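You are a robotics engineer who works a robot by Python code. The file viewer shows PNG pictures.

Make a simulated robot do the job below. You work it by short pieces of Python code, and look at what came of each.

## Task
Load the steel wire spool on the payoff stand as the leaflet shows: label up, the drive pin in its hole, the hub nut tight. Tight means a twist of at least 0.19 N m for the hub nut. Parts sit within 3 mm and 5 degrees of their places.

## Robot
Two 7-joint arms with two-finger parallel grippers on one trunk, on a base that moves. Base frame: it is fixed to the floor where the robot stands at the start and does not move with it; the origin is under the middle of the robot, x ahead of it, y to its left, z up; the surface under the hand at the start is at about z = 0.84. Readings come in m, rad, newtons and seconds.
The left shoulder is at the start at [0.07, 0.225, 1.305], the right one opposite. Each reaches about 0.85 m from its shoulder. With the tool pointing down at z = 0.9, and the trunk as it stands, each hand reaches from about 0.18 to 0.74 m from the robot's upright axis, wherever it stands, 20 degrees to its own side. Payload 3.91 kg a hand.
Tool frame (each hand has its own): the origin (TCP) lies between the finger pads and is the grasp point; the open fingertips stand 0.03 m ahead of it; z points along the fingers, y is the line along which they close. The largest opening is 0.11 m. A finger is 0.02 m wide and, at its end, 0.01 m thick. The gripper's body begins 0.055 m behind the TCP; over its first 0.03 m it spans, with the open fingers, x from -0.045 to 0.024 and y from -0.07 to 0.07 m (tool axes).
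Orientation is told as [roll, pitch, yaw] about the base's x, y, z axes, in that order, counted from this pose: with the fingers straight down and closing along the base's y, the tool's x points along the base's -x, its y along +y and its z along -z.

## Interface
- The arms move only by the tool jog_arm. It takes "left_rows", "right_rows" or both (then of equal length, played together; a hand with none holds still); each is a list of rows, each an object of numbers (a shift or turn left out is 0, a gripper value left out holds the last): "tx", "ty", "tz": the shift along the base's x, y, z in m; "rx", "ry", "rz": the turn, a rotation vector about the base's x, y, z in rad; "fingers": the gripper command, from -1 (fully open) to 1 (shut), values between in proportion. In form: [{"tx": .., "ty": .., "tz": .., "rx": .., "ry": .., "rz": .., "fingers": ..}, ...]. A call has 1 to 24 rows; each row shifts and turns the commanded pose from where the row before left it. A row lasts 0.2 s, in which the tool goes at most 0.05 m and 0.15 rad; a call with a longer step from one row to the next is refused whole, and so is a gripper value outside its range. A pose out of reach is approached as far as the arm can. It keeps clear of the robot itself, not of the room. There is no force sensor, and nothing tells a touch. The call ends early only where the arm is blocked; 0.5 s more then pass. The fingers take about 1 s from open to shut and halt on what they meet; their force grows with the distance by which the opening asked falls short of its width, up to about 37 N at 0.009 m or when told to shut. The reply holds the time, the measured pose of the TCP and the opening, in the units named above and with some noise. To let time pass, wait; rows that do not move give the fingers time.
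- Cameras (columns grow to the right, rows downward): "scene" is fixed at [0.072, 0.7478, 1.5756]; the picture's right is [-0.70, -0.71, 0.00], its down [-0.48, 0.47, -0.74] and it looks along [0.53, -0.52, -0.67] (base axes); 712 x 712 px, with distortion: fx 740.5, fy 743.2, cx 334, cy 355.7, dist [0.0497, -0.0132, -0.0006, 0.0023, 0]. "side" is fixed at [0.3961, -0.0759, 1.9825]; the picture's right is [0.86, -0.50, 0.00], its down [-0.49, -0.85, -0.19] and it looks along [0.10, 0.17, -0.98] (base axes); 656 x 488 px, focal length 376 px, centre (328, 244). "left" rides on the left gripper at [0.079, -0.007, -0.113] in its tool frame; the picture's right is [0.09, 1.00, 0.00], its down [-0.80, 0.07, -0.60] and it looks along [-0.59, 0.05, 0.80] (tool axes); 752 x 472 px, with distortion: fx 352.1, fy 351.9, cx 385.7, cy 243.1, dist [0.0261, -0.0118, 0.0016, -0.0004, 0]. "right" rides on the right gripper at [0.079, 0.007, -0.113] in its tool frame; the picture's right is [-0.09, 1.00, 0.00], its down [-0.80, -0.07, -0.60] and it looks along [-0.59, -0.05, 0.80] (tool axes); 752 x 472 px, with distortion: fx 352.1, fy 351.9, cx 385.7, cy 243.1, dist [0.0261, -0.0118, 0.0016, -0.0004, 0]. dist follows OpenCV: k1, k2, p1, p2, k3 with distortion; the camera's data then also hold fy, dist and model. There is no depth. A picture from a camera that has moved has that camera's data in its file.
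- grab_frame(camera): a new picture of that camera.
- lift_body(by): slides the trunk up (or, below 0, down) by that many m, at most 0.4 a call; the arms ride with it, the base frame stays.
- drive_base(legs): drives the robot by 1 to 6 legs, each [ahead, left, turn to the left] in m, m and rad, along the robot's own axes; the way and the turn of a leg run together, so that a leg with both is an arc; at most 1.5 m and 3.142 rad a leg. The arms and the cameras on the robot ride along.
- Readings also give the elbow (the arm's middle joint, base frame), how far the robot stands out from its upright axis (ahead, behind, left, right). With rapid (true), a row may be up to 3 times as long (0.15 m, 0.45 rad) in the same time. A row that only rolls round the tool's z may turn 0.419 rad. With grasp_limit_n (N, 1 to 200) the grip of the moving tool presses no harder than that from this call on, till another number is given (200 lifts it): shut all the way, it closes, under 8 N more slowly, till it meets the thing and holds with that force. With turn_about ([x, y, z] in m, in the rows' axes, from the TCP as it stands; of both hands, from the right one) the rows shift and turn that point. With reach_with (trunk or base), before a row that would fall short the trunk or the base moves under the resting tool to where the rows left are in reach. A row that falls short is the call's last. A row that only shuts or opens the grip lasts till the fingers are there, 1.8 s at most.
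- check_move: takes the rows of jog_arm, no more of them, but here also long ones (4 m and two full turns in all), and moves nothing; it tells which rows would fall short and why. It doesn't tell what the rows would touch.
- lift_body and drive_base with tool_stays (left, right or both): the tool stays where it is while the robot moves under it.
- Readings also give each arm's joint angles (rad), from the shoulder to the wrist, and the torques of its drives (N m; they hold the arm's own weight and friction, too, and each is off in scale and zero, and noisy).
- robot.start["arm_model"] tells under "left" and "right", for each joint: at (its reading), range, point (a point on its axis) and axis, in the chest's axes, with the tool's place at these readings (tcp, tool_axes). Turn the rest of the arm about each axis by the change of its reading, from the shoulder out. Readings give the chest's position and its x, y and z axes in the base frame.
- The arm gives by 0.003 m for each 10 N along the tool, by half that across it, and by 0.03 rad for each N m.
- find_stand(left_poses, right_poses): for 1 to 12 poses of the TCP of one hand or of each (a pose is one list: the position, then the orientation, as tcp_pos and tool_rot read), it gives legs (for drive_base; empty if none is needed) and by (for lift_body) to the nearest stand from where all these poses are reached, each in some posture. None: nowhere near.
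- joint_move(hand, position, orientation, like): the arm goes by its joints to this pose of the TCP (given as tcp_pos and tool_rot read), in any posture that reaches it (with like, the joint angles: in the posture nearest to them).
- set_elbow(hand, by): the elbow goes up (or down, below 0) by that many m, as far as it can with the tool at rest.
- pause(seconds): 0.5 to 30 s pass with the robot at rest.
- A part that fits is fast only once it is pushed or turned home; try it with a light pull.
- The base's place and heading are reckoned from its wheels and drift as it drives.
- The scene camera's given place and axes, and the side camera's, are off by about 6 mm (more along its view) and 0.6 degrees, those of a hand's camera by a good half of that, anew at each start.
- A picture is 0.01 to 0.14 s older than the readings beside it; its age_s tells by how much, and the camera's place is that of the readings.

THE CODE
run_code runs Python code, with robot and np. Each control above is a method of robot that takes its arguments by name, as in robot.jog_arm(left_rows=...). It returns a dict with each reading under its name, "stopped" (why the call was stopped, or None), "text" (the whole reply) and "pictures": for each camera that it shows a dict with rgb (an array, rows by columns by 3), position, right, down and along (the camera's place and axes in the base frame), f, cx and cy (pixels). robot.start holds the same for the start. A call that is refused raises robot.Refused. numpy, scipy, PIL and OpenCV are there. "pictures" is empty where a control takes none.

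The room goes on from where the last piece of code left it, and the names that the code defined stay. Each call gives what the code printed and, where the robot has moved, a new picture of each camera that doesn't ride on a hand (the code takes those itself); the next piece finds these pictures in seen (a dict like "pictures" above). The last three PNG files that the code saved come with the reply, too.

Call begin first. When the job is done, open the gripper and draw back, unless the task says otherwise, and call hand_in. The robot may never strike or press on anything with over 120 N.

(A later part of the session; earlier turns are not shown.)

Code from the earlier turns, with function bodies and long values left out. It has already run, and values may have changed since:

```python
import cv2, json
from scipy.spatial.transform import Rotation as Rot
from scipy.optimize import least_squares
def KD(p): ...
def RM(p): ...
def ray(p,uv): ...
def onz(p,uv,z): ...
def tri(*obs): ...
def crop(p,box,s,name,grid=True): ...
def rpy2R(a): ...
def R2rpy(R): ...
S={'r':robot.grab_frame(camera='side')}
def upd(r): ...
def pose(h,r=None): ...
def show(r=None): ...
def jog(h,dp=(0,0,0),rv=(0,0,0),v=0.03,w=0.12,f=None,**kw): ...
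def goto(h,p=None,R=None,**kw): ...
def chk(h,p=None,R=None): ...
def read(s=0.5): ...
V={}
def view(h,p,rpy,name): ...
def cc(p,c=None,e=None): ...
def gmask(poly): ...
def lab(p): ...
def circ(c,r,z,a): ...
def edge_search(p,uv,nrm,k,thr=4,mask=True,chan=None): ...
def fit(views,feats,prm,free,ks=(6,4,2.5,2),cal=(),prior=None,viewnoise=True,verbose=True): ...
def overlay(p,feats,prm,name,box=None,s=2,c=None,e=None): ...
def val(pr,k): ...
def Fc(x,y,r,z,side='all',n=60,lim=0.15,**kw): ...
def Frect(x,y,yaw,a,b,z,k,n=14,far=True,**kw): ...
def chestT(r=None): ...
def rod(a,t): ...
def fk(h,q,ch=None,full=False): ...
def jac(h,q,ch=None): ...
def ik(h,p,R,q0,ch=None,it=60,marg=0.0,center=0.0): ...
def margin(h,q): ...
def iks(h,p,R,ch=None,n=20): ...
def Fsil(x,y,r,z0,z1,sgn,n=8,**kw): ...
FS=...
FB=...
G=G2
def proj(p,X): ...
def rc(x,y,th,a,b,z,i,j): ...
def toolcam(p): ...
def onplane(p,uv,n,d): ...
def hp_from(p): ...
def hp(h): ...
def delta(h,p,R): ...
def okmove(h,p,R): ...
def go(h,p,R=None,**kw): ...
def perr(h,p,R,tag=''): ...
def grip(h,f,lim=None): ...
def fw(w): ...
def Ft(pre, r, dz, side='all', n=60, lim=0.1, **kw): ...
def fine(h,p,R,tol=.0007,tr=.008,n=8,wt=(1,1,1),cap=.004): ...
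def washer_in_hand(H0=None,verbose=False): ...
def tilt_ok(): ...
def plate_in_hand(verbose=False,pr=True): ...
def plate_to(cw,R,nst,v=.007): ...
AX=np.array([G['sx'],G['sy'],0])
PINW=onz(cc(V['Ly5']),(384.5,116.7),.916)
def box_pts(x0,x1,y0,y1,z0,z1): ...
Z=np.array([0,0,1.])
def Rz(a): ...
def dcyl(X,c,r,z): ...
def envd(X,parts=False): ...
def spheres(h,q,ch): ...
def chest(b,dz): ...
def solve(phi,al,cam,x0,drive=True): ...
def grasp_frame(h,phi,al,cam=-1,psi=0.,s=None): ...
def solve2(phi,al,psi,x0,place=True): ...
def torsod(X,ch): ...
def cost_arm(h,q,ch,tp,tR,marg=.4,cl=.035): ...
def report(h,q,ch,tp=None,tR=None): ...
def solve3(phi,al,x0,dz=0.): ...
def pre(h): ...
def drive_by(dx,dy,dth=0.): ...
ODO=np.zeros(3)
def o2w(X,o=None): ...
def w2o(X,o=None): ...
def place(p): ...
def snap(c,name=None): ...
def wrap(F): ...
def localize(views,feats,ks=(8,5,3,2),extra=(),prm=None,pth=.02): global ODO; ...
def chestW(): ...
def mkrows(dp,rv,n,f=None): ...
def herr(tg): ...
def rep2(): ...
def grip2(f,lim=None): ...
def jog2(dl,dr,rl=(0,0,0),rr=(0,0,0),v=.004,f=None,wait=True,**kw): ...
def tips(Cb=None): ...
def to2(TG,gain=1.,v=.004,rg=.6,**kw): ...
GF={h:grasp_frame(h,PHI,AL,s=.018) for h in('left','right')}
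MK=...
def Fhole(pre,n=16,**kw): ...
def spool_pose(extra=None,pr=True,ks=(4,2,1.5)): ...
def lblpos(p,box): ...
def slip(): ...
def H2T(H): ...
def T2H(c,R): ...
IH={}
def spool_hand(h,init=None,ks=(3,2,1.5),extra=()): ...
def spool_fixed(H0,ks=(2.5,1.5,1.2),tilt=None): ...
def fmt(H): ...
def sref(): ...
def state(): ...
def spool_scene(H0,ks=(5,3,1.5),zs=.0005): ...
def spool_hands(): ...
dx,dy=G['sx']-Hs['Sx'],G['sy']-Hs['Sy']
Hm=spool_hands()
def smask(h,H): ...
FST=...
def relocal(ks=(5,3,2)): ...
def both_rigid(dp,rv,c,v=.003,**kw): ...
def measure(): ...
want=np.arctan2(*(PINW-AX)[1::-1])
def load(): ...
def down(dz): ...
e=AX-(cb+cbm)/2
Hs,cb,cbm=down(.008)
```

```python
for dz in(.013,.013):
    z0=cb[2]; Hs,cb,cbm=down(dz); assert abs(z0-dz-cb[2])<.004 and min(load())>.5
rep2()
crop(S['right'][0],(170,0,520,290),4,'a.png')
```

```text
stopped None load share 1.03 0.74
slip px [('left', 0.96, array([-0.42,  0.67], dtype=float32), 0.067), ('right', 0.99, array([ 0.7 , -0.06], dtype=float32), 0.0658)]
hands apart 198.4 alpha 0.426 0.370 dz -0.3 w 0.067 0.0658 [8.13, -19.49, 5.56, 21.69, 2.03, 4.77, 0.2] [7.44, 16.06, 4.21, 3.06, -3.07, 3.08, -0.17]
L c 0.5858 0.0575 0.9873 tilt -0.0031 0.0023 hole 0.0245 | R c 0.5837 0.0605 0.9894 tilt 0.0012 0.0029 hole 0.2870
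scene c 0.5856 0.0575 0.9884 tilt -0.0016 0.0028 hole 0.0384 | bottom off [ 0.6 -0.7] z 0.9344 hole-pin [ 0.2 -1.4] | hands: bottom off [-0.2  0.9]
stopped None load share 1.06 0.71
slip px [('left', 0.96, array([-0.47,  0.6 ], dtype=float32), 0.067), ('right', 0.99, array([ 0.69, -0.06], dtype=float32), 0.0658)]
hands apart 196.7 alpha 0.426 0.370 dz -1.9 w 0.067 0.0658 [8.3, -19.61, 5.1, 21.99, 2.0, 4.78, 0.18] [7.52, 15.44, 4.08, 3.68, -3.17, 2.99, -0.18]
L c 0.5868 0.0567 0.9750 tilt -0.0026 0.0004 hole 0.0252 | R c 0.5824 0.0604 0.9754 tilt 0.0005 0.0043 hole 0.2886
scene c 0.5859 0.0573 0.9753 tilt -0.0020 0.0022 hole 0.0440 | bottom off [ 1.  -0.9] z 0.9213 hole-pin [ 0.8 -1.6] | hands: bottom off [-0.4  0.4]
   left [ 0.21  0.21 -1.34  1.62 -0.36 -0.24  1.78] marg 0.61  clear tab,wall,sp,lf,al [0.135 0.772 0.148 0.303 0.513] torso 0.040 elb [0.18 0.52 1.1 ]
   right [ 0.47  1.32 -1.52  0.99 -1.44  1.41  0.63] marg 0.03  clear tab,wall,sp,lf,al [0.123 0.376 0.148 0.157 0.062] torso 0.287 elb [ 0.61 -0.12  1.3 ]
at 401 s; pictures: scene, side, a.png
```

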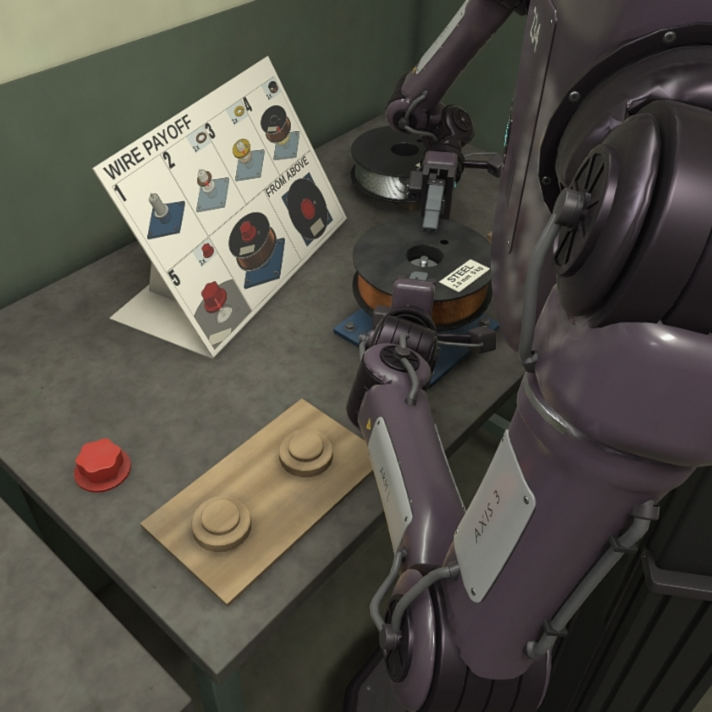

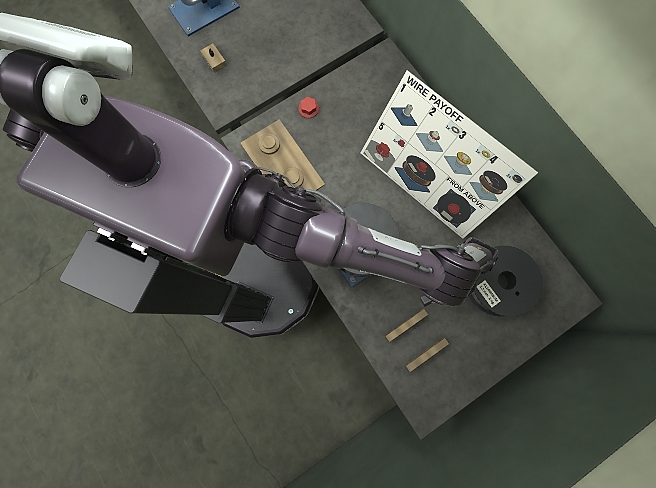

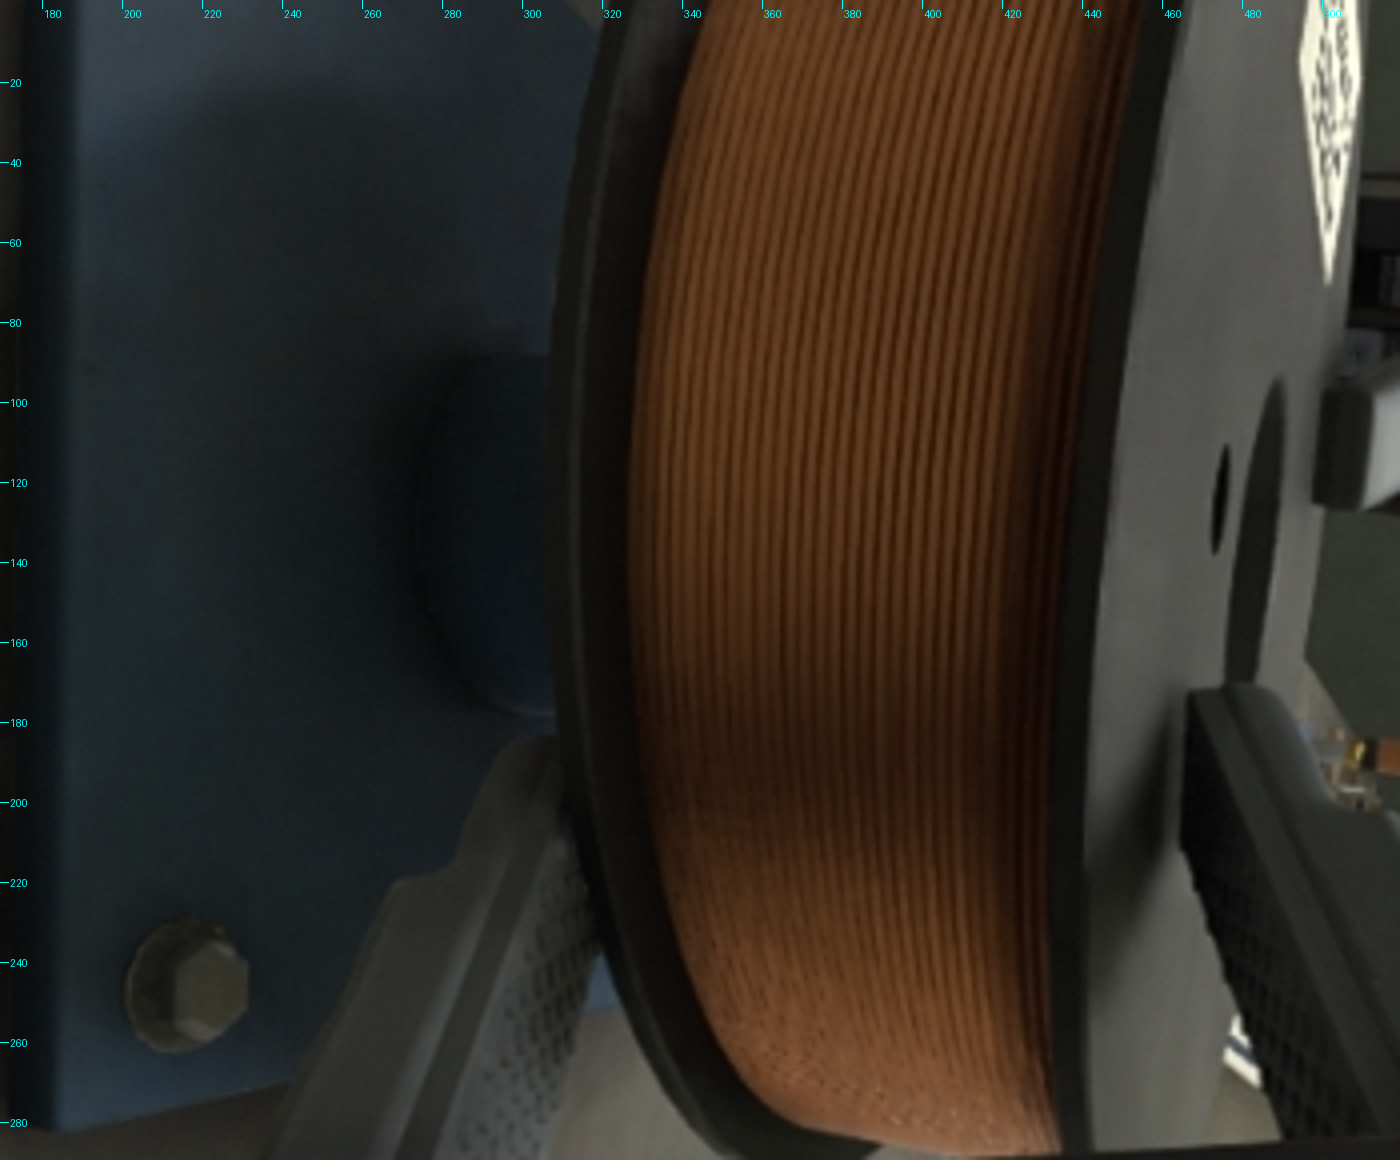

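```python
for dz in(.007,.006,.005):
    z0=cb[2]; Hs,cb,cbm=down(dz); print(S['r']['right_joint angles'])
    if abs(z0-dz-cb[2])>.003 or load()[0]<.6: print('held up'); break
```

```text
stopped None load share 1.05 0.64
slip px [('left', 0.95, array([-0.52,  0.39], dtype=float32), 0.067), ('right', 0.96, array([ 0.76, -0.19], dtype=float32), 0.0658)]
hands apart 199.1 alpha 0.424 0.368 dz -2.0 w 0.067 0.0658 [8.09, -20.37, 5.04, 21.87, 2.02, 4.9, 0.17] [7.04, 15.23, 3.72, 3.34, -3.2, 2.78, -0.17]
L c 0.5865 0.0581 0.9691 tilt -0.0035 -0.0012 hole 0.0223 | R c 0.5844 0.0600 0.9694 tilt 0.0039 0.0025 hole 0.2868
scene c 0.5845 0.0587 0.9693 tilt -0.0004 0.0013 hole 0.0440 | bottom off [-0.4  0.6] z 0.9153 hole-pin [-0.5 -0.1] | hands: bottom off [0.6 1. ]
[0.447, 1.318, -1.497, 0.988, -1.45, 1.408, 0.623]
stopped None load share 1.04 0.66
slip px [('left', 0.94, array([-0.46,  0.46], dtype=float32), 0.067), ('right', 0.97, array([ 0.78, -0.15], dtype=float32), 0.0658)]
hands apart 197.6 alpha 0.425 0.369 dz -0.5 w 0.067 0.0658 [7.96, -20.37, 5.16, 21.74, 1.99, 4.95, 0.13] [7.42, 14.57, 3.75, 3.64, -3.2, 2.86, -0.11]
L c 0.5848 0.0567 0.9618 tilt -0.0040 0.0007 hole 0.0211 | R c 0.5839 0.0613 0.9637 tilt 0.0039 0.0019 hole 0.2873
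scene c 0.5848 0.0587 0.9627 tilt -0.0005 0.0019 hole 0.0463 | bottom off [-0.1  0.6] z 0.9087 hole-pin [-0.2 -0.1] | hands: bottom off [-0.5  0.9]
[0.476, 1.304, -1.541, 0.967, -1.463, 1.422, 0.604]
stopped None load share 1.00 0.65
slip px [('left', 0.92, array([-0.42,  0.44], dtype=float32), 0.067), ('right', 0.91, array([ 1.13, -0.71], dtype=float32), 0.0658)]
hands apart 197.1 alpha 0.424 0.369 dz -1.1 w 0.067 0.0658 [8.22, -19.88, 4.85, 21.36, 1.84, 4.84, 0.13] [7.64, 15.21, 3.68, 2.91, -3.1, 2.83, -0.1]
L c 0.5864 0.0575 0.9579 tilt -0.0045 -0.0008 hole 0.0234 | R c 0.5835 0.0614 0.9589 tilt 0.0022 0.0032 hole 0.2876
scene c 0.5841 0.0591 0.9584 tilt -0.0015 0.0017 hole 0.0499 | bottom off [-0.8  0.9] z 0.9045 hole-pin [-0.7  0.2] | hands: bottom off [0.1 1.2]
[0.49, 1.295, -1.562, 0.958, -1.461, 1.429, 0.6]
at 405 s; pictures: scene, side
```

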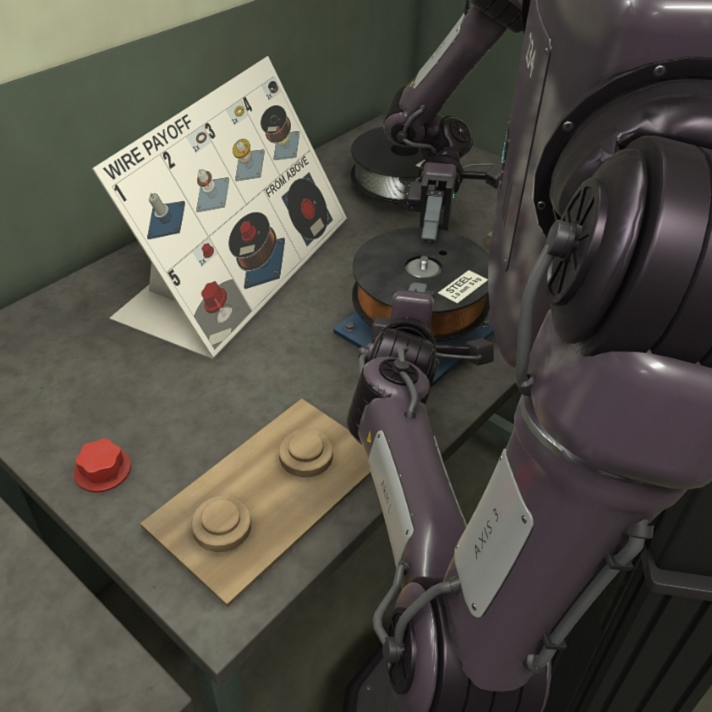

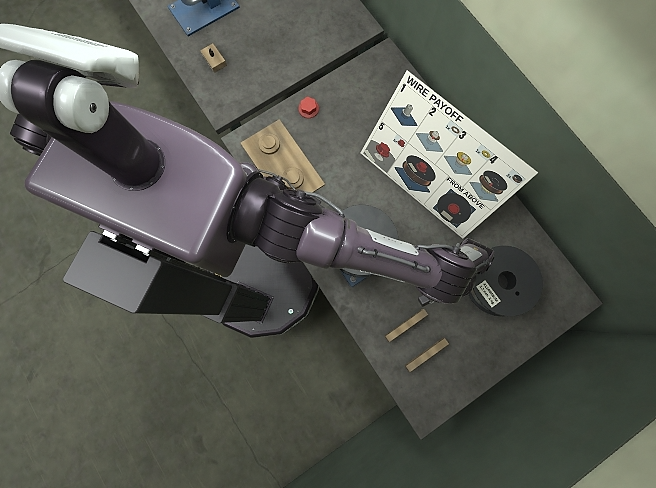

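```python
for dz in(.004,.004,.004,.003):
    Hs,cb,cbm=down(dz)
    if load()[0]<.35: print('unloaded'); break
show()
```

```text
stopped None load share 0.75 0.30
slip px [('left', 0.92, array([-0.36,  0.5 ], dtype=float32), 0.0671), ('right', 0.89, array([ 1.27, -0.97], dtype=float32), 0.0658)]
hands apart 197.8 alpha 0.424 0.371 dz -0.4 w 0.0671 0.0658 [7.82, -17.26, 4.45, 18.26, 1.51, 3.72, 0.3] [6.26, 12.29, 2.96, 2.68, -2.13, 1.72, 0.04]
L c 0.5866 0.0578 0.9563 tilt -0.0009 -0.0052 hole 0.0228 | R c 0.5834 0.0607 0.9581 tilt 0.0074 -0.0045 hole 0.2882
scene c 0.5847 0.0578 0.9572 tilt 0.0028 -0.0044 hole 0.0539 | bottom off [ 0.1 -0.1] z 0.9032 hole-pin [ 0.4 -0.8] | hands: bottom off [0.5 1.3]
stopped None load share 0.47 -0.21
slip px [('left', 0.92, array([-0.36,  0.47], dtype=float32), 0.0671), ('right', 0.89, array([ 1.63, -1.86], dtype=float32), 0.0659)]
hands apart 198.5 alpha 0.423 0.370 dz -1.8 w 0.0671 0.0659 [6.6, -14.65, 3.29, 14.73, 1.23, 2.71, 0.25] [3.0, 8.12, 1.2, 3.04, -1.34, 0.16, 0.08]
L c 0.5864 0.0582 0.9570 tilt -0.0022 -0.0053 hole 0.0236 | R c 0.5836 0.0603 0.9575 tilt 0.0068 -0.0029 hole 0.2830
scene c 0.5847 0.0581 0.9573 tilt 0.0020 -0.0036 hole 0.0491 | bottom off [0.1 0.1] z 0.9033 hole-pin [ 0.2 -0.7] | hands: bottom off [0.4 1.3]
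stopped None load share 0.19 -0.48
slip px [('left', 0.92, array([-0.38,  0.44], dtype=float32), 0.0671), ('right', 0.9, array([ 1.7 , -1.84], dtype=float32), 0.0659)]
hands apart 198.6 alpha 0.424 0.369 dz -2.0 w 0.0671 0.0659 [5.22, -11.93, 2.4, 11.37, 1.03, 1.7, 0.18] [3.75, 5.92, 0.95, 1.77, -0.12, -0.69, 0.15]
L c 0.5863 0.0582 0.9570 tilt -0.0021 -0.0046 hole 0.0269 | R c 0.5835 0.0605 0.9573 tilt 0.0057 -0.0014 hole 0.2831
scene c 0.5849 0.0579 0.9571 tilt 0.0015 -0.0024 hole 0.0458 | bottom off [ 0.3 -0.1] z 0.9031 hole-pin [ 0.2 -0.8] | hands: bottom off [0.3 1.3]
unloaded
left [0.5291 0.1413 0.9394] [-1.146 -0.003  0.594] w 0.0671 q [0.199, 0.19, -1.319, 1.623, -0.379, -0.265, 1.778] tau [5.22, -11.93, 2.4, 11.37, 1.03, 1.7, 0.18] elb [0.1629, 0.5181, 1.0712]
right [ 0.6394 -0.0206  0.938 ] [1.201 0.003 0.585] w 0.0659 q [0.562, 1.314, -1.653, 0.976, -1.436, 1.464, 0.613] tau [3.75, 5.92, 0.95, 1.77, -0.12, -0.69, 0.15] elb [0.6164, -0.1088, 1.2817]
t 408.6 stopped None base [0.2167, 0.2275, 0.639] chest [0.2172, 0.2278, 1.3633]
at 409 s; pictures: scene, side
```

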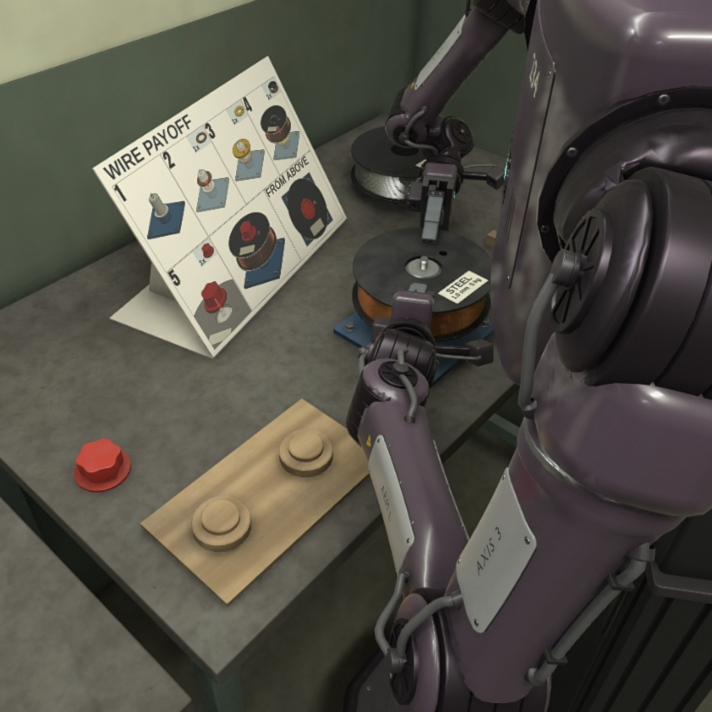

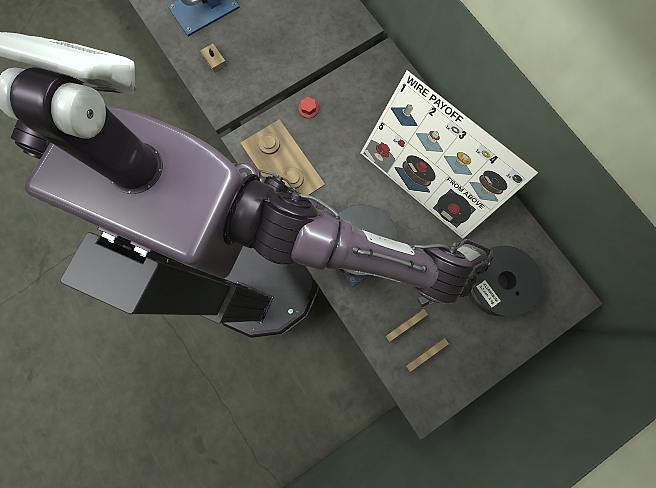

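```python
grip2(fw(.082)); grip2(fw(.10))
Cb=np.array([AX[0],AX[1],.902]); tips(Cb)
dl=GF['left'][5]*.024+Z*.004; dr=GF['right'][5]*.022+Z*.004
print(robot.check_move(left_rows=mkrows(dl,np.zeros(3),6),right_rows=mkrows(dr,np.zeros(3),6))['text'])
```

```text
w 0.083 0.0839 None
w 0.0999 0.1 None
left lower pad tip r,z 89.2 -28.8  upper tip r,z 48.8 62.5  lowest above table 24.0 tau [4.81, -6.91, 2.49, 8.91, 0.41, 0.98, -0.09]
right lower pad tip r,z 87.3 -35.5  upper tip r,z 49.8 57.2  lowest above table 17.2 tau [4.09, 13.34, 1.23, -1.13, -0.9, 0.52, 0.09]
every row is in reach
at 413 s; pictures: scene, side
```

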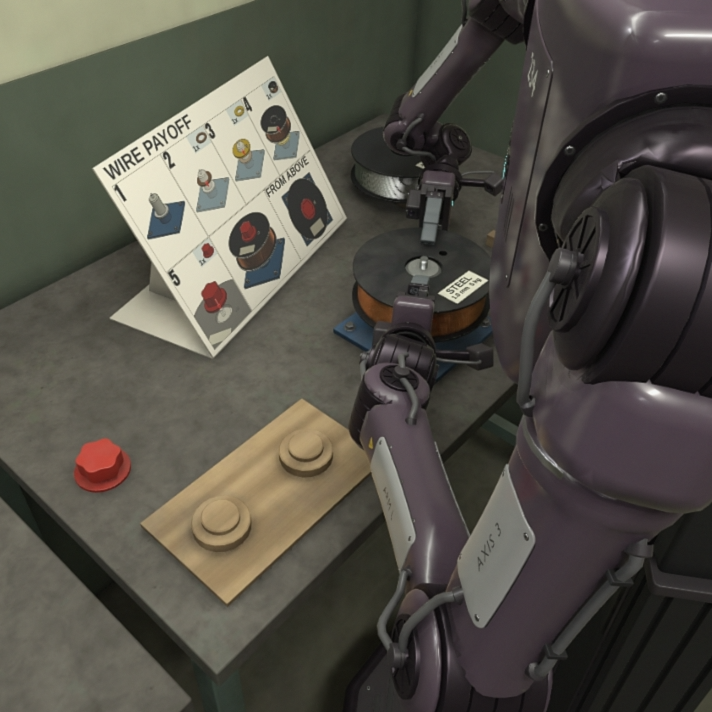

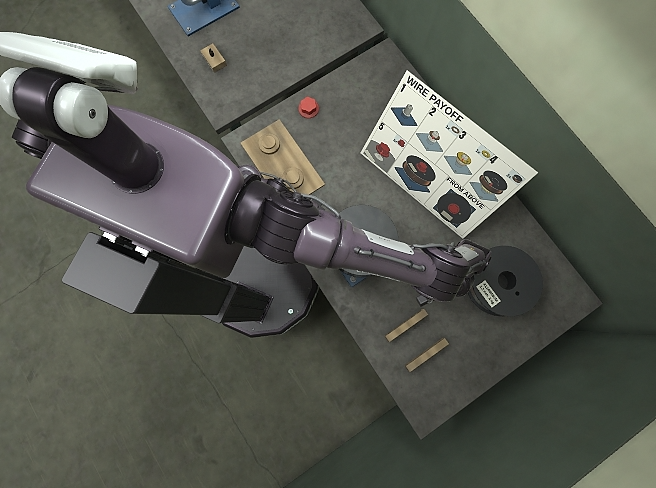

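```python
jog2(Z*.007,Z*.012); 
jog2(GF['left'][5]*.026,GF['right'][5]*.026); tips(Cb); rep2()
ok=True
for h in('left','right'):
    p,R=hp(h); n=R[:,1]*np.sign(R[2,1]); lo=p+R[:,2]*.0304-n*S['r'][h+'_width']/2; ok&=np.hypot(*(lo-Cb)[:2])>.108
assert ok
r=upd(robot.lift_body(by=0.07)); read(); tips(Cb)
print(robot.check_move(left_rows=mkrows(Z*.07,np.zeros(3),6),right_rows=mkrows(Z*.07,np.zeros(3),6))['text'])
jog2(Z*.07,Z*.07,v=.012); tips(Cb); rep2()
pl=snap('left');pq=snap('right'); crop(pl,(300,0,752,300),3,'a.png');crop(pq,(30,0,480,300),3,'b.png')
```

```text
left lower pad tip r,z 114.4 -21.8  upper tip r,z 74.0 69.6  lowest above table 31.1 tau [4.81, -5.67, 2.68, 8.8, 0.45, 0.93, -0.08]
right lower pad tip r,z 114.9 -23.4  upper tip r,z 77.6 69.4  lowest above table 29.4 tau [4.33, 10.76, 1.0, -2.11, -0.58, 0.72, 0.1]
   left [ 0.18  0.26 -1.3   1.68 -0.39 -0.24  1.78] marg 0.67  clear tab,wall,sp,lf,al [0.114 0.792 0.16  0.303 0.534] torso 0.041 elb [0.15 0.53 1.08]
   right [ 0.81  1.34 -2.01  0.99 -1.14  1.56  0.84] marg 0.32  clear tab,wall,sp,lf,al [0.107 0.353 0.162 0.159 0.039] torso 0.286 elb [ 0.62 -0.12  1.3 ]
left lower pad tip r,z 114.9 47.6  upper tip r,z 74.5 138.9  lowest above table 100.4 tau [4.93, -5.56, 2.85, 8.62, 0.49, 0.99, -0.06]
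right lower pad tip r,z 114.2 46.4  upper tip r,z 77.0 139.2  lowest above table 99.1 tau [4.63, 10.18, 0.7, -1.73, -0.59, 0.75, 0.11]
every row is in reach
left lower pad tip r,z 113.6 118.2  upper tip r,z 73.1 209.5  lowest above table 171.0 tau [4.96, -4.77, 3.01, 8.83, 0.77, 0.83, -0.06]
right lower pad tip r,z 114.8 115.9  upper tip r,z 75.3 207.8  lowest above table 168.7 tau [3.77, 3.96, 2.61, -1.24, -0.77, 0.62, 0.11]
   left [ 0.21  0.28 -1.28  1.87 -0.45 -0.39  1.89] marg 0.64  clear tab,wall,sp,lf,al [0.252 0.791 0.241 0.372 0.568] torso 0.014 elb [0.16 0.54 1.15]
   right [ 1.26  1.54 -2.26  1.19 -1.4   1.42  0.73] marg 0.06  clear tab,wall,sp,lf,al [0.248 0.353 0.241 0.229 0.176] torso 0.301 elb [ 0.6  -0.15  1.42]
at 423 s; pictures: scene, side, a.png, b.png
```

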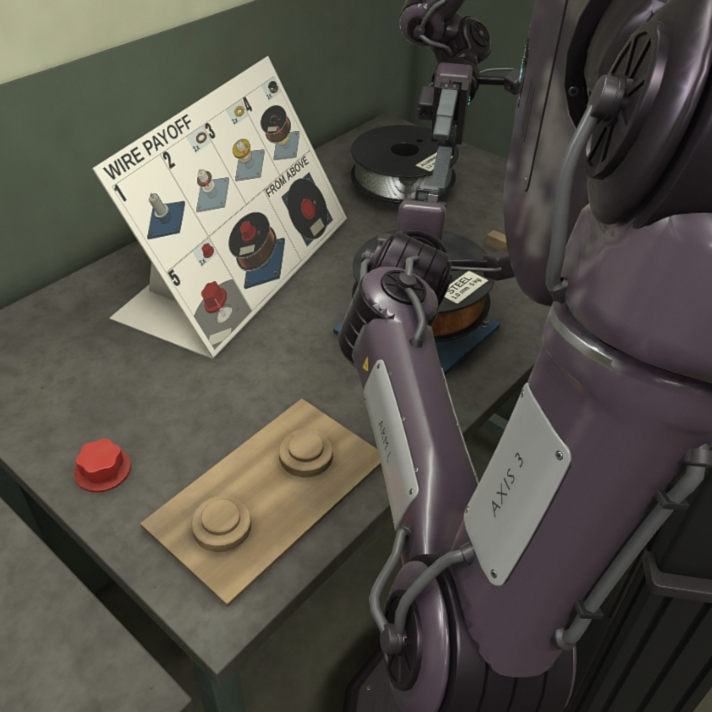

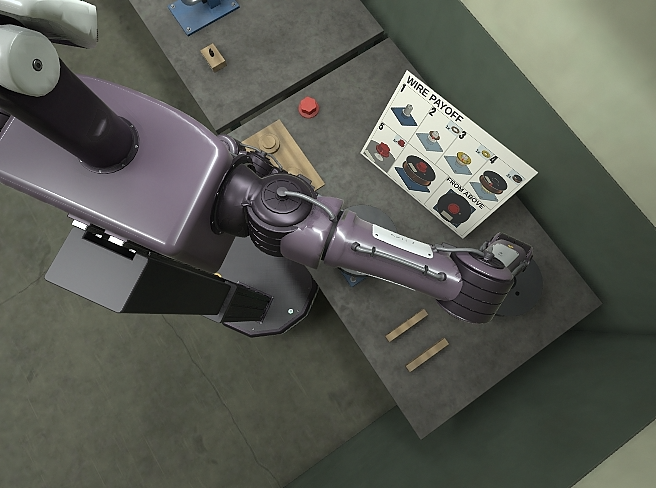

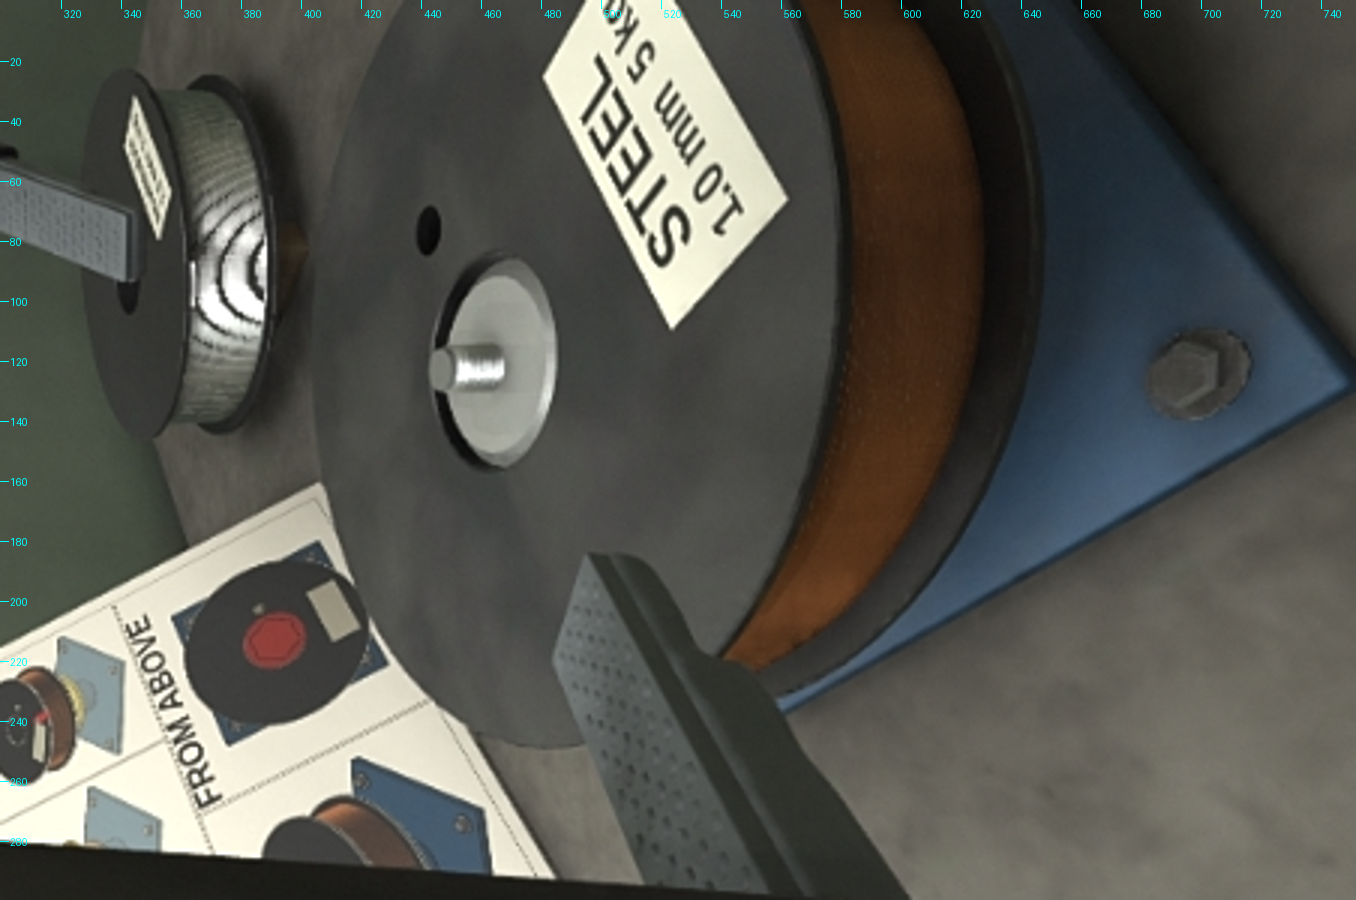

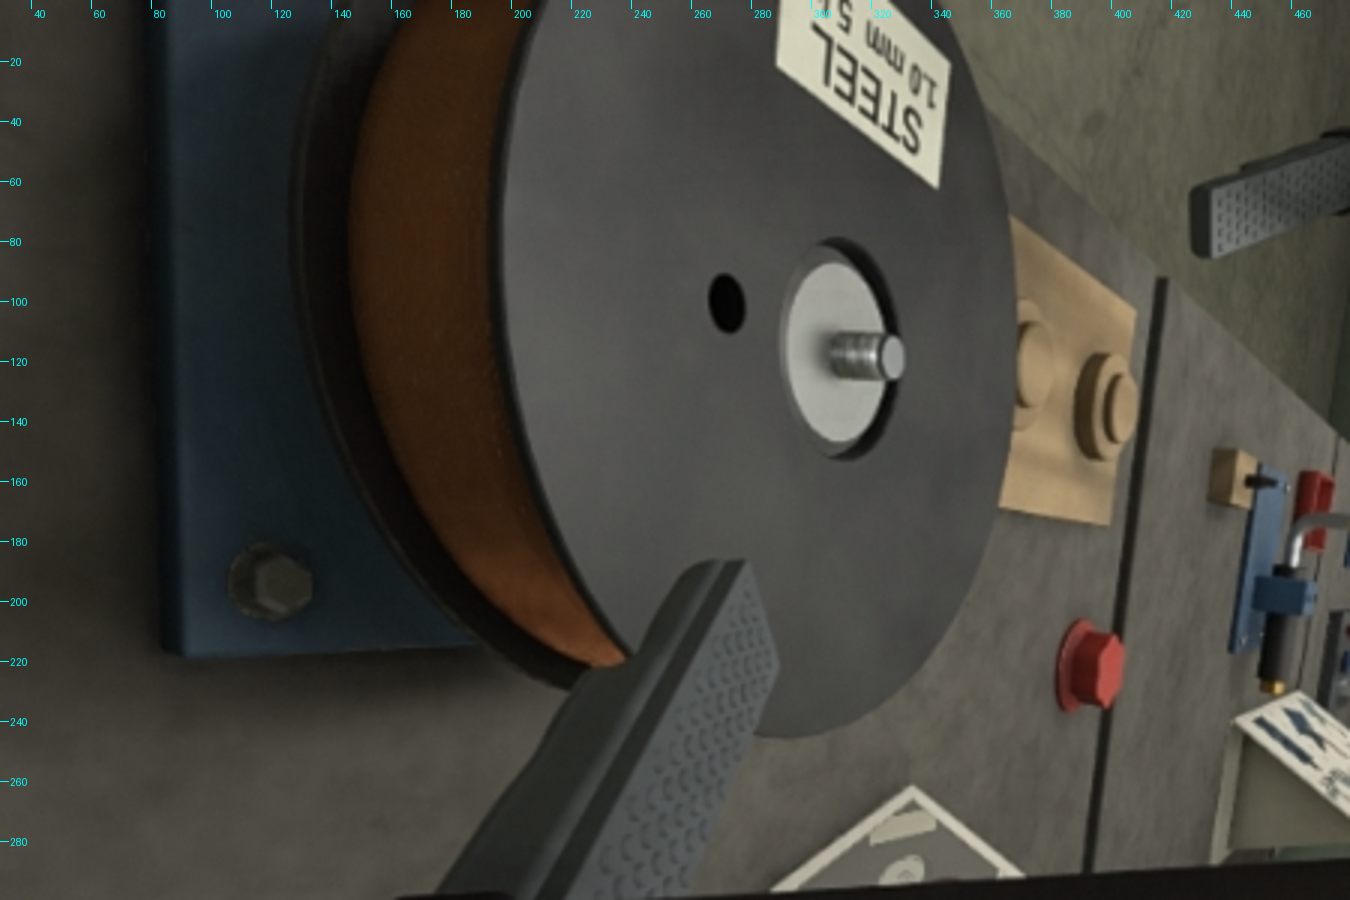

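```python
grip2(-1)
G.update(nx=.681,ny=.540,nr=.034,nz=.845,nt=.004)
FN=[Fc('nx','ny','nr','nz','far',n=60,chan=None),Fc('nx','ny','nr',.8402,'near',n=60)]
vs={n:V[n] for n in('L2','L3','L9','Lw','Lw2','L7')}
Gn,_,En,_=fit(vs,FN[1:],G,['nx','ny','nr'],ks=(5,3,2))
G.update({k:Gn[k] for k in('nx','ny','nr')})
overlay(V['L3'],FN,G,'a.png',(530,85,650,195),9);overlay(V['Lw'],FN,G,'b.png',(375,185,475,265),11)
def solveN(x0):
    def res(x):
        ch=chest(x[:3],x[3])
        a=cost_arm('left',x[4:11],ch,np.array([G['nx'],G['ny'],.875]),rpy2R([0,0,x[18]]),marg=.6)
        b=cost_arm('left',x[11:18],ch,AX+[0,0,1.0],rpy2R([0,0,x[19]]),marg=.6)
        return np.r_[a,b,np.maximum(0,x[0]-.22)*50,np.maximum(0,x[3]-.1)*50,(x[4:11]-x[11:18])*.1,x[2]*.3,(x[1]-.2)*2,np.maximum(0,x[12]-1.2)*3,np.maximum(0,x[5]-1.2)*3]
    s=least_squares(res,x0,max_nfev=80); x=s.x; print(s.cost,x[:4],x[18:])
    report('left',x[4:11],chest(x[:3],x[3]));report('left',x[11:18],chest(x[:3],x[3])); return x
q=[1.6,.6,-1.9,1.3,-1.1,.2,.8]
XN=solveN(np.r_[.12,.2,0,.05,q,q,-1.5,-1.5])
q=[.5,0,-.3,1.2,.3,-1.6,0]
XN2=solveN(np.r_[.12,.2,0,.05,q,q,0,0])
```

```text
w 0.11 0.1101 None
nx=0.6837(0.8) ny=0.5398(0.4) nr=0.0305(0.6)
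med abs px 0.435314014389186 n 104
0.4159381830270906 [ 0.1706  0.1615 -0.2996  0.1004] [-1.0222 -2.3278]
   left [ 1.13  1.2  -1.97  1.26 -0.75  0.07  0.97] marg 0.60  clear tab,wall,sp,lf,al [0.127 0.903 0.402 0.19  0.667] torso 0.269 elb [0.49 0.58 1.35]
   left [ 1.62  0.19 -2.11  1.63 -1.03  0.02  0.97] marg 0.43  clear tab,wall,sp,lf,al [0.252 0.599 0.123 0.248 0.353] torso 0.158 elb [0.6  0.3  1.41]
0.2049775479337422 [-0.0527  0.3551 -0.8574  0.1014] [2.4856 0.8535]
   left [ 0.32  0.51  0.94  0.74 -0.09 -1.33  2.4 ] marg 0.60  clear tab,wall,sp,lf,al [0.127 1.005 0.381 0.137 0.622] torso 0.146 elb [0.34 0.49 1.17]
   left [ 0.85  0.18  0.08  0.66 -0.88 -1.5   2.4 ] marg 0.51  clear tab,wall,sp,lf,al [0.252 0.577 0.123 0.303 0.353] torso 0.107 elb [0.36 0.31 1.23]
at 424 s; pictures: scene, side, a.png, b.png
```

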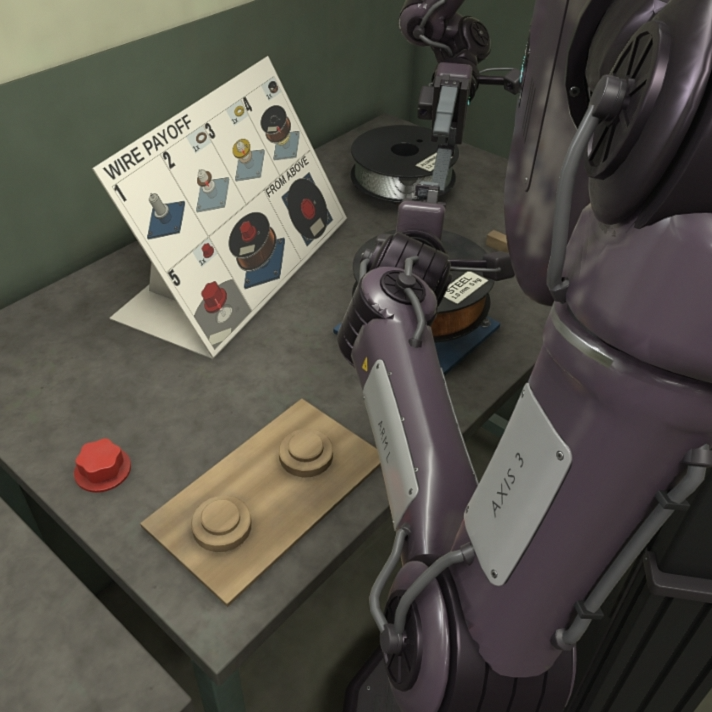

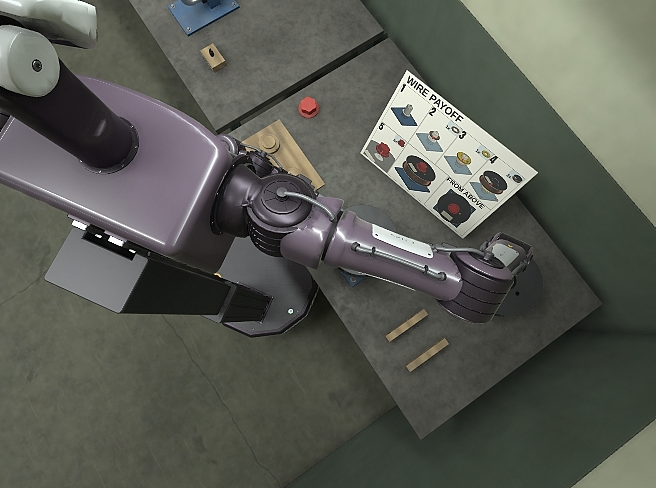

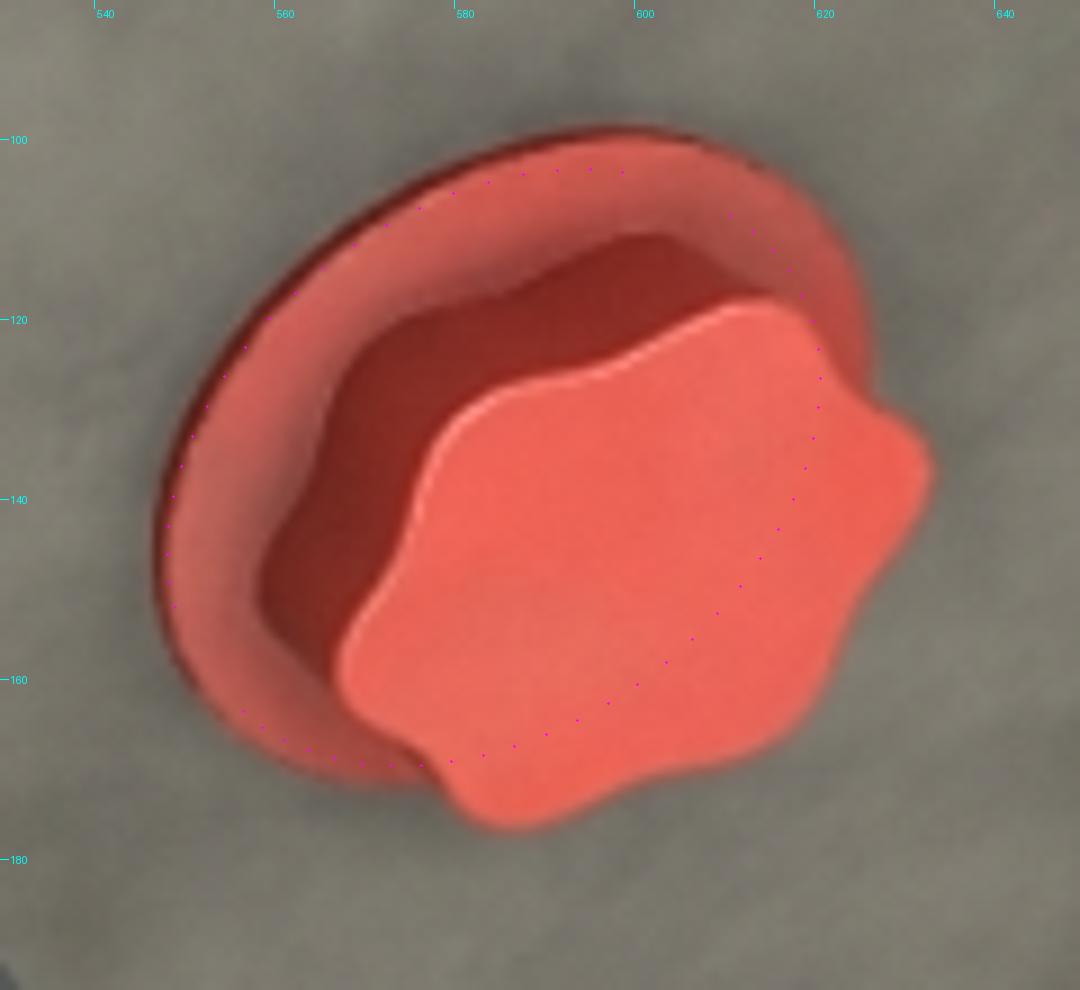

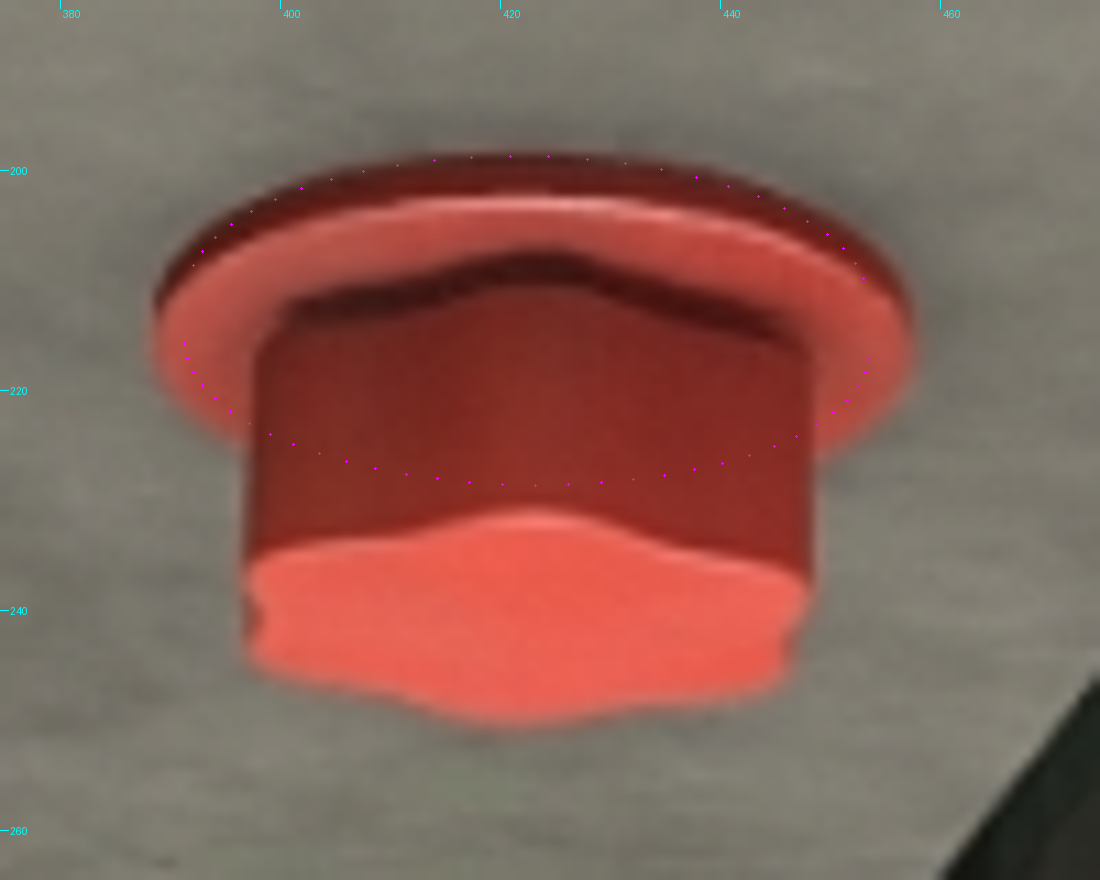

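```python
drive_by(-.07,-.02)
drive_by(0,0,-S['r']['robot x, y, heading'][2]); rep2(); show()
tp=np.array([.62,.50,1.10]); tR=rpy2R([0,0,-0.5])
q,e=ik('left',tp,tR,[1.5,1.1,-1.9,1.5,-1.1,.2,1.6],chestW(),marg=.3); print(e); report('left',q,chestW())
q0=np.array(S['r']['left_joint angles'])
for f in np.linspace(0,1,7):
    qq=q0+(q-q0)*f; print(np.round(fk('left',qq,chestW())[0],3),end=''); report('left',qq,chestW())
QL=q
```

```text
None [0.1423, 0.209, 0.643]
None [0.1483, 0.2078, 0.001]
   left [ 0.21  0.28 -1.28  1.87 -0.45 -0.39  1.89] marg 0.64  clear tab,wall,sp,lf,al [0.255 0.678 0.24  0.441 0.54 ] torso 0.014 elb [0.29 0.5  1.15]
   right [ 1.26  1.54 -2.27  1.18 -1.41  1.43  0.71] marg 0.05  clear tab,wall,sp,lf,al [0.276 0.115 0.474 0.654 0.477] torso 0.301 elb [ 0.23 -0.32  1.42]
left [ 0.3445 -0.0259  1.0777] [-1.154  0.    -0.048] w 0.11 q [0.211, 0.284, -1.279, 1.871, -0.449, -0.386, 1.888] tau [4.91, -4.74, 3.01, 9.46, 0.58, 0.96, -0.1] elb [0.2833, 0.4987, 1.1544]
right [ 0.3346 -0.2708  1.0754] [ 1.168 -0.003 -0.074] w 0.1101 q [1.265, 1.538, -2.271, 1.185, -1.414, 1.433, 0.714] tau [3.39, 5.01, 2.49, -1.07, -0.77, 0.56, 0.15] elb [0.2355, -0.3153, 1.4188]
t 429.2 stopped None base [0.1483, 0.2078, 0.001] chest [0.1476, 0.2045, 1.4387]
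1.6653107829497066e-06
   left [ 1.84  0.92 -2.2   1.73 -1.14  0.1   1.87] marg 0.33  clear tab,wall,sp,lf,al [0.352 0.984 0.459 0.292 0.721] torso 0.235 elb [0.41 0.66 1.48]
[ 0.339 -0.026  1.078]   left [ 0.21  0.28 -1.28  1.87 -0.45 -0.39  1.89] marg 0.64  clear tab,wall,sp,lf,al [0.255 0.678 0.24  0.441 0.54 ] torso 0.014 elb [0.29 0.5  1.15]
[0.352 0.023 1.034]   left [ 0.48  0.39 -1.43  1.85 -0.56 -0.3   1.88] marg 0.67  clear tab,wall,sp,lf,al [0.231 0.713 0.21  0.396 0.529] torso 0.035 elb [0.35 0.53 1.19]
[0.396 0.099 0.994]   left [ 0.76  0.5  -1.59  1.83 -0.68 -0.22  1.88] marg 0.69  clear tab,wall,sp,lf,al [0.202 0.766 0.188 0.35  0.522] torso 0.083 elb [0.41 0.55 1.24]
[0.462 0.194 0.977]   left [ 1.03  0.6  -1.74  1.8  -0.79 -0.14  1.88] marg 0.67  clear tab,wall,sp,lf,al [0.196 0.832 0.202 0.313 0.532] torso 0.136 elb [0.44 0.58 1.3 ]
[0.533 0.299 0.993]   left [ 1.3   0.71 -1.9   1.78 -0.91 -0.06  1.87] marg 0.56  clear tab,wall,sp,lf,al [0.229 0.899 0.263 0.272 0.57 ] torso 0.181 elb [0.45 0.61 1.37]
[0.589 0.404 1.038]   left [ 1.57  0.82 -2.05  1.76 -1.02  0.02  1.87] marg 0.44  clear tab,wall,sp,lf,al [0.285 0.97  0.356 0.262 0.637] torso 0.217 elb [0.44 0.63 1.43]
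[0.62 0.5  1.1 ]   left [ 1.84  0.92 -2.2   1.73 -1.14  0.1   1.87] marg 0.33  clear tab,wall,sp,lf,al [0.352 0.984 0.459 0.292 0.721] torso 0.235 elb [0.41 0.66 1.48]
at 429 s; pictures: scene, side
```

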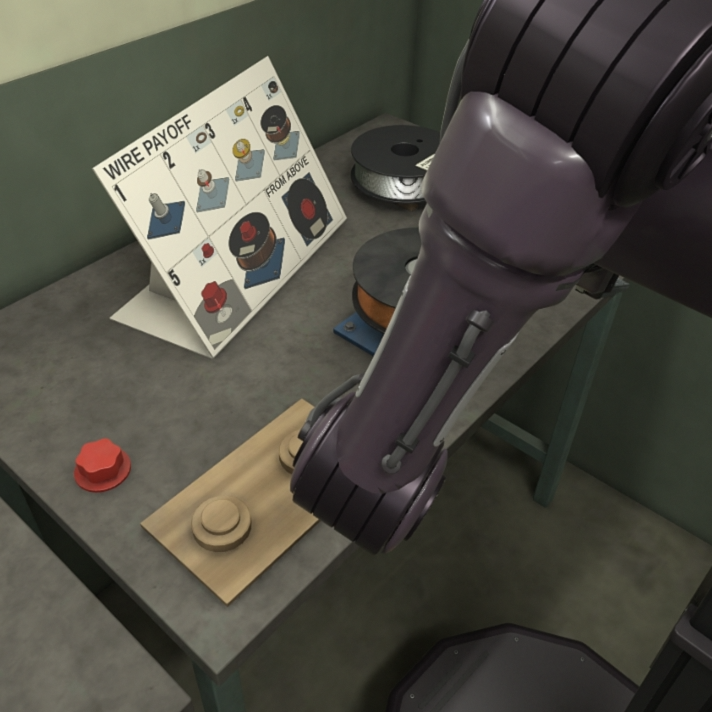

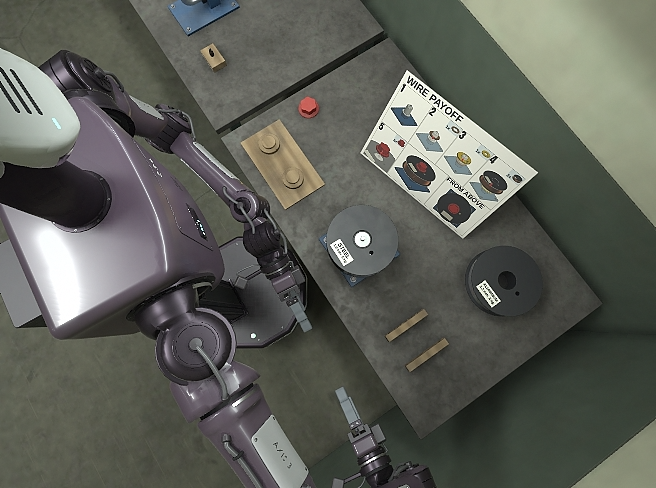

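```python
def rep1(h='left'): report(h,np.array(S['r'][h+'_joint angles']),chestW())
go('left',[.45,.25,1.11],Rot.from_rotvec(.5*Rot.from_matrix(tR@hp('left')[1].T).as_rotvec()).as_matrix()@hp('left')[1]); rep1()
go('left',[.62,.50,1.06],tR); read(); rep1()
r=upd(robot.lift_body(by=-0.04)); read()
V['N1']=snap('left')
go('left',[.66,.53,.97],rpy2R([0,0,-0.1])); read(); V['N2']=snap('left'); rep1()
go('left',[.66,.53,.97],rpy2R([0,0,-1.4])); read(); V['N3']=snap('left'); rep1()
overlay(V['N1'],FB[2:]+FN,G,'a.png');overlay(V['N2'],FN,G,'b.png');overlay(V['N3'],FN,G,'c.png')
```

```text
left [ 0.66  0.86 -0.99  2.23 -1.26 -0.21  2.35] marg 0.20  clear tab,wall,sp,lf,al [0.339 0.894 0.336 0.396 0.639] torso 0.040 elb [0.36 0.65 1.28]
   left [ 1.29  1.   -1.57  1.66 -1.35 -0.17  1.74] marg 0.12  clear tab,wall,sp,lf,al [0.314 0.986 0.433 0.278 0.705] torso 0.245 elb [0.4  0.67 1.39]
   left [ 1.21  0.88 -1.57  1.34 -1.24 -0.16  1.91] marg 0.22  clear tab,wall,sp,lf,al [0.224 0.986 0.417 0.225 0.688] torso 0.231 elb [0.42 0.65 1.33]
   left [ 1.33  0.88 -1.77  1.36 -1.16 -0.07  0.67] marg 0.30  clear tab,wall,sp,lf,al [0.221 0.986 0.418 0.226 0.689] torso 0.236 elb [0.42 0.65 1.35]
at 442 s; pictures: scene, side, a.png, b.png, c.png
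```

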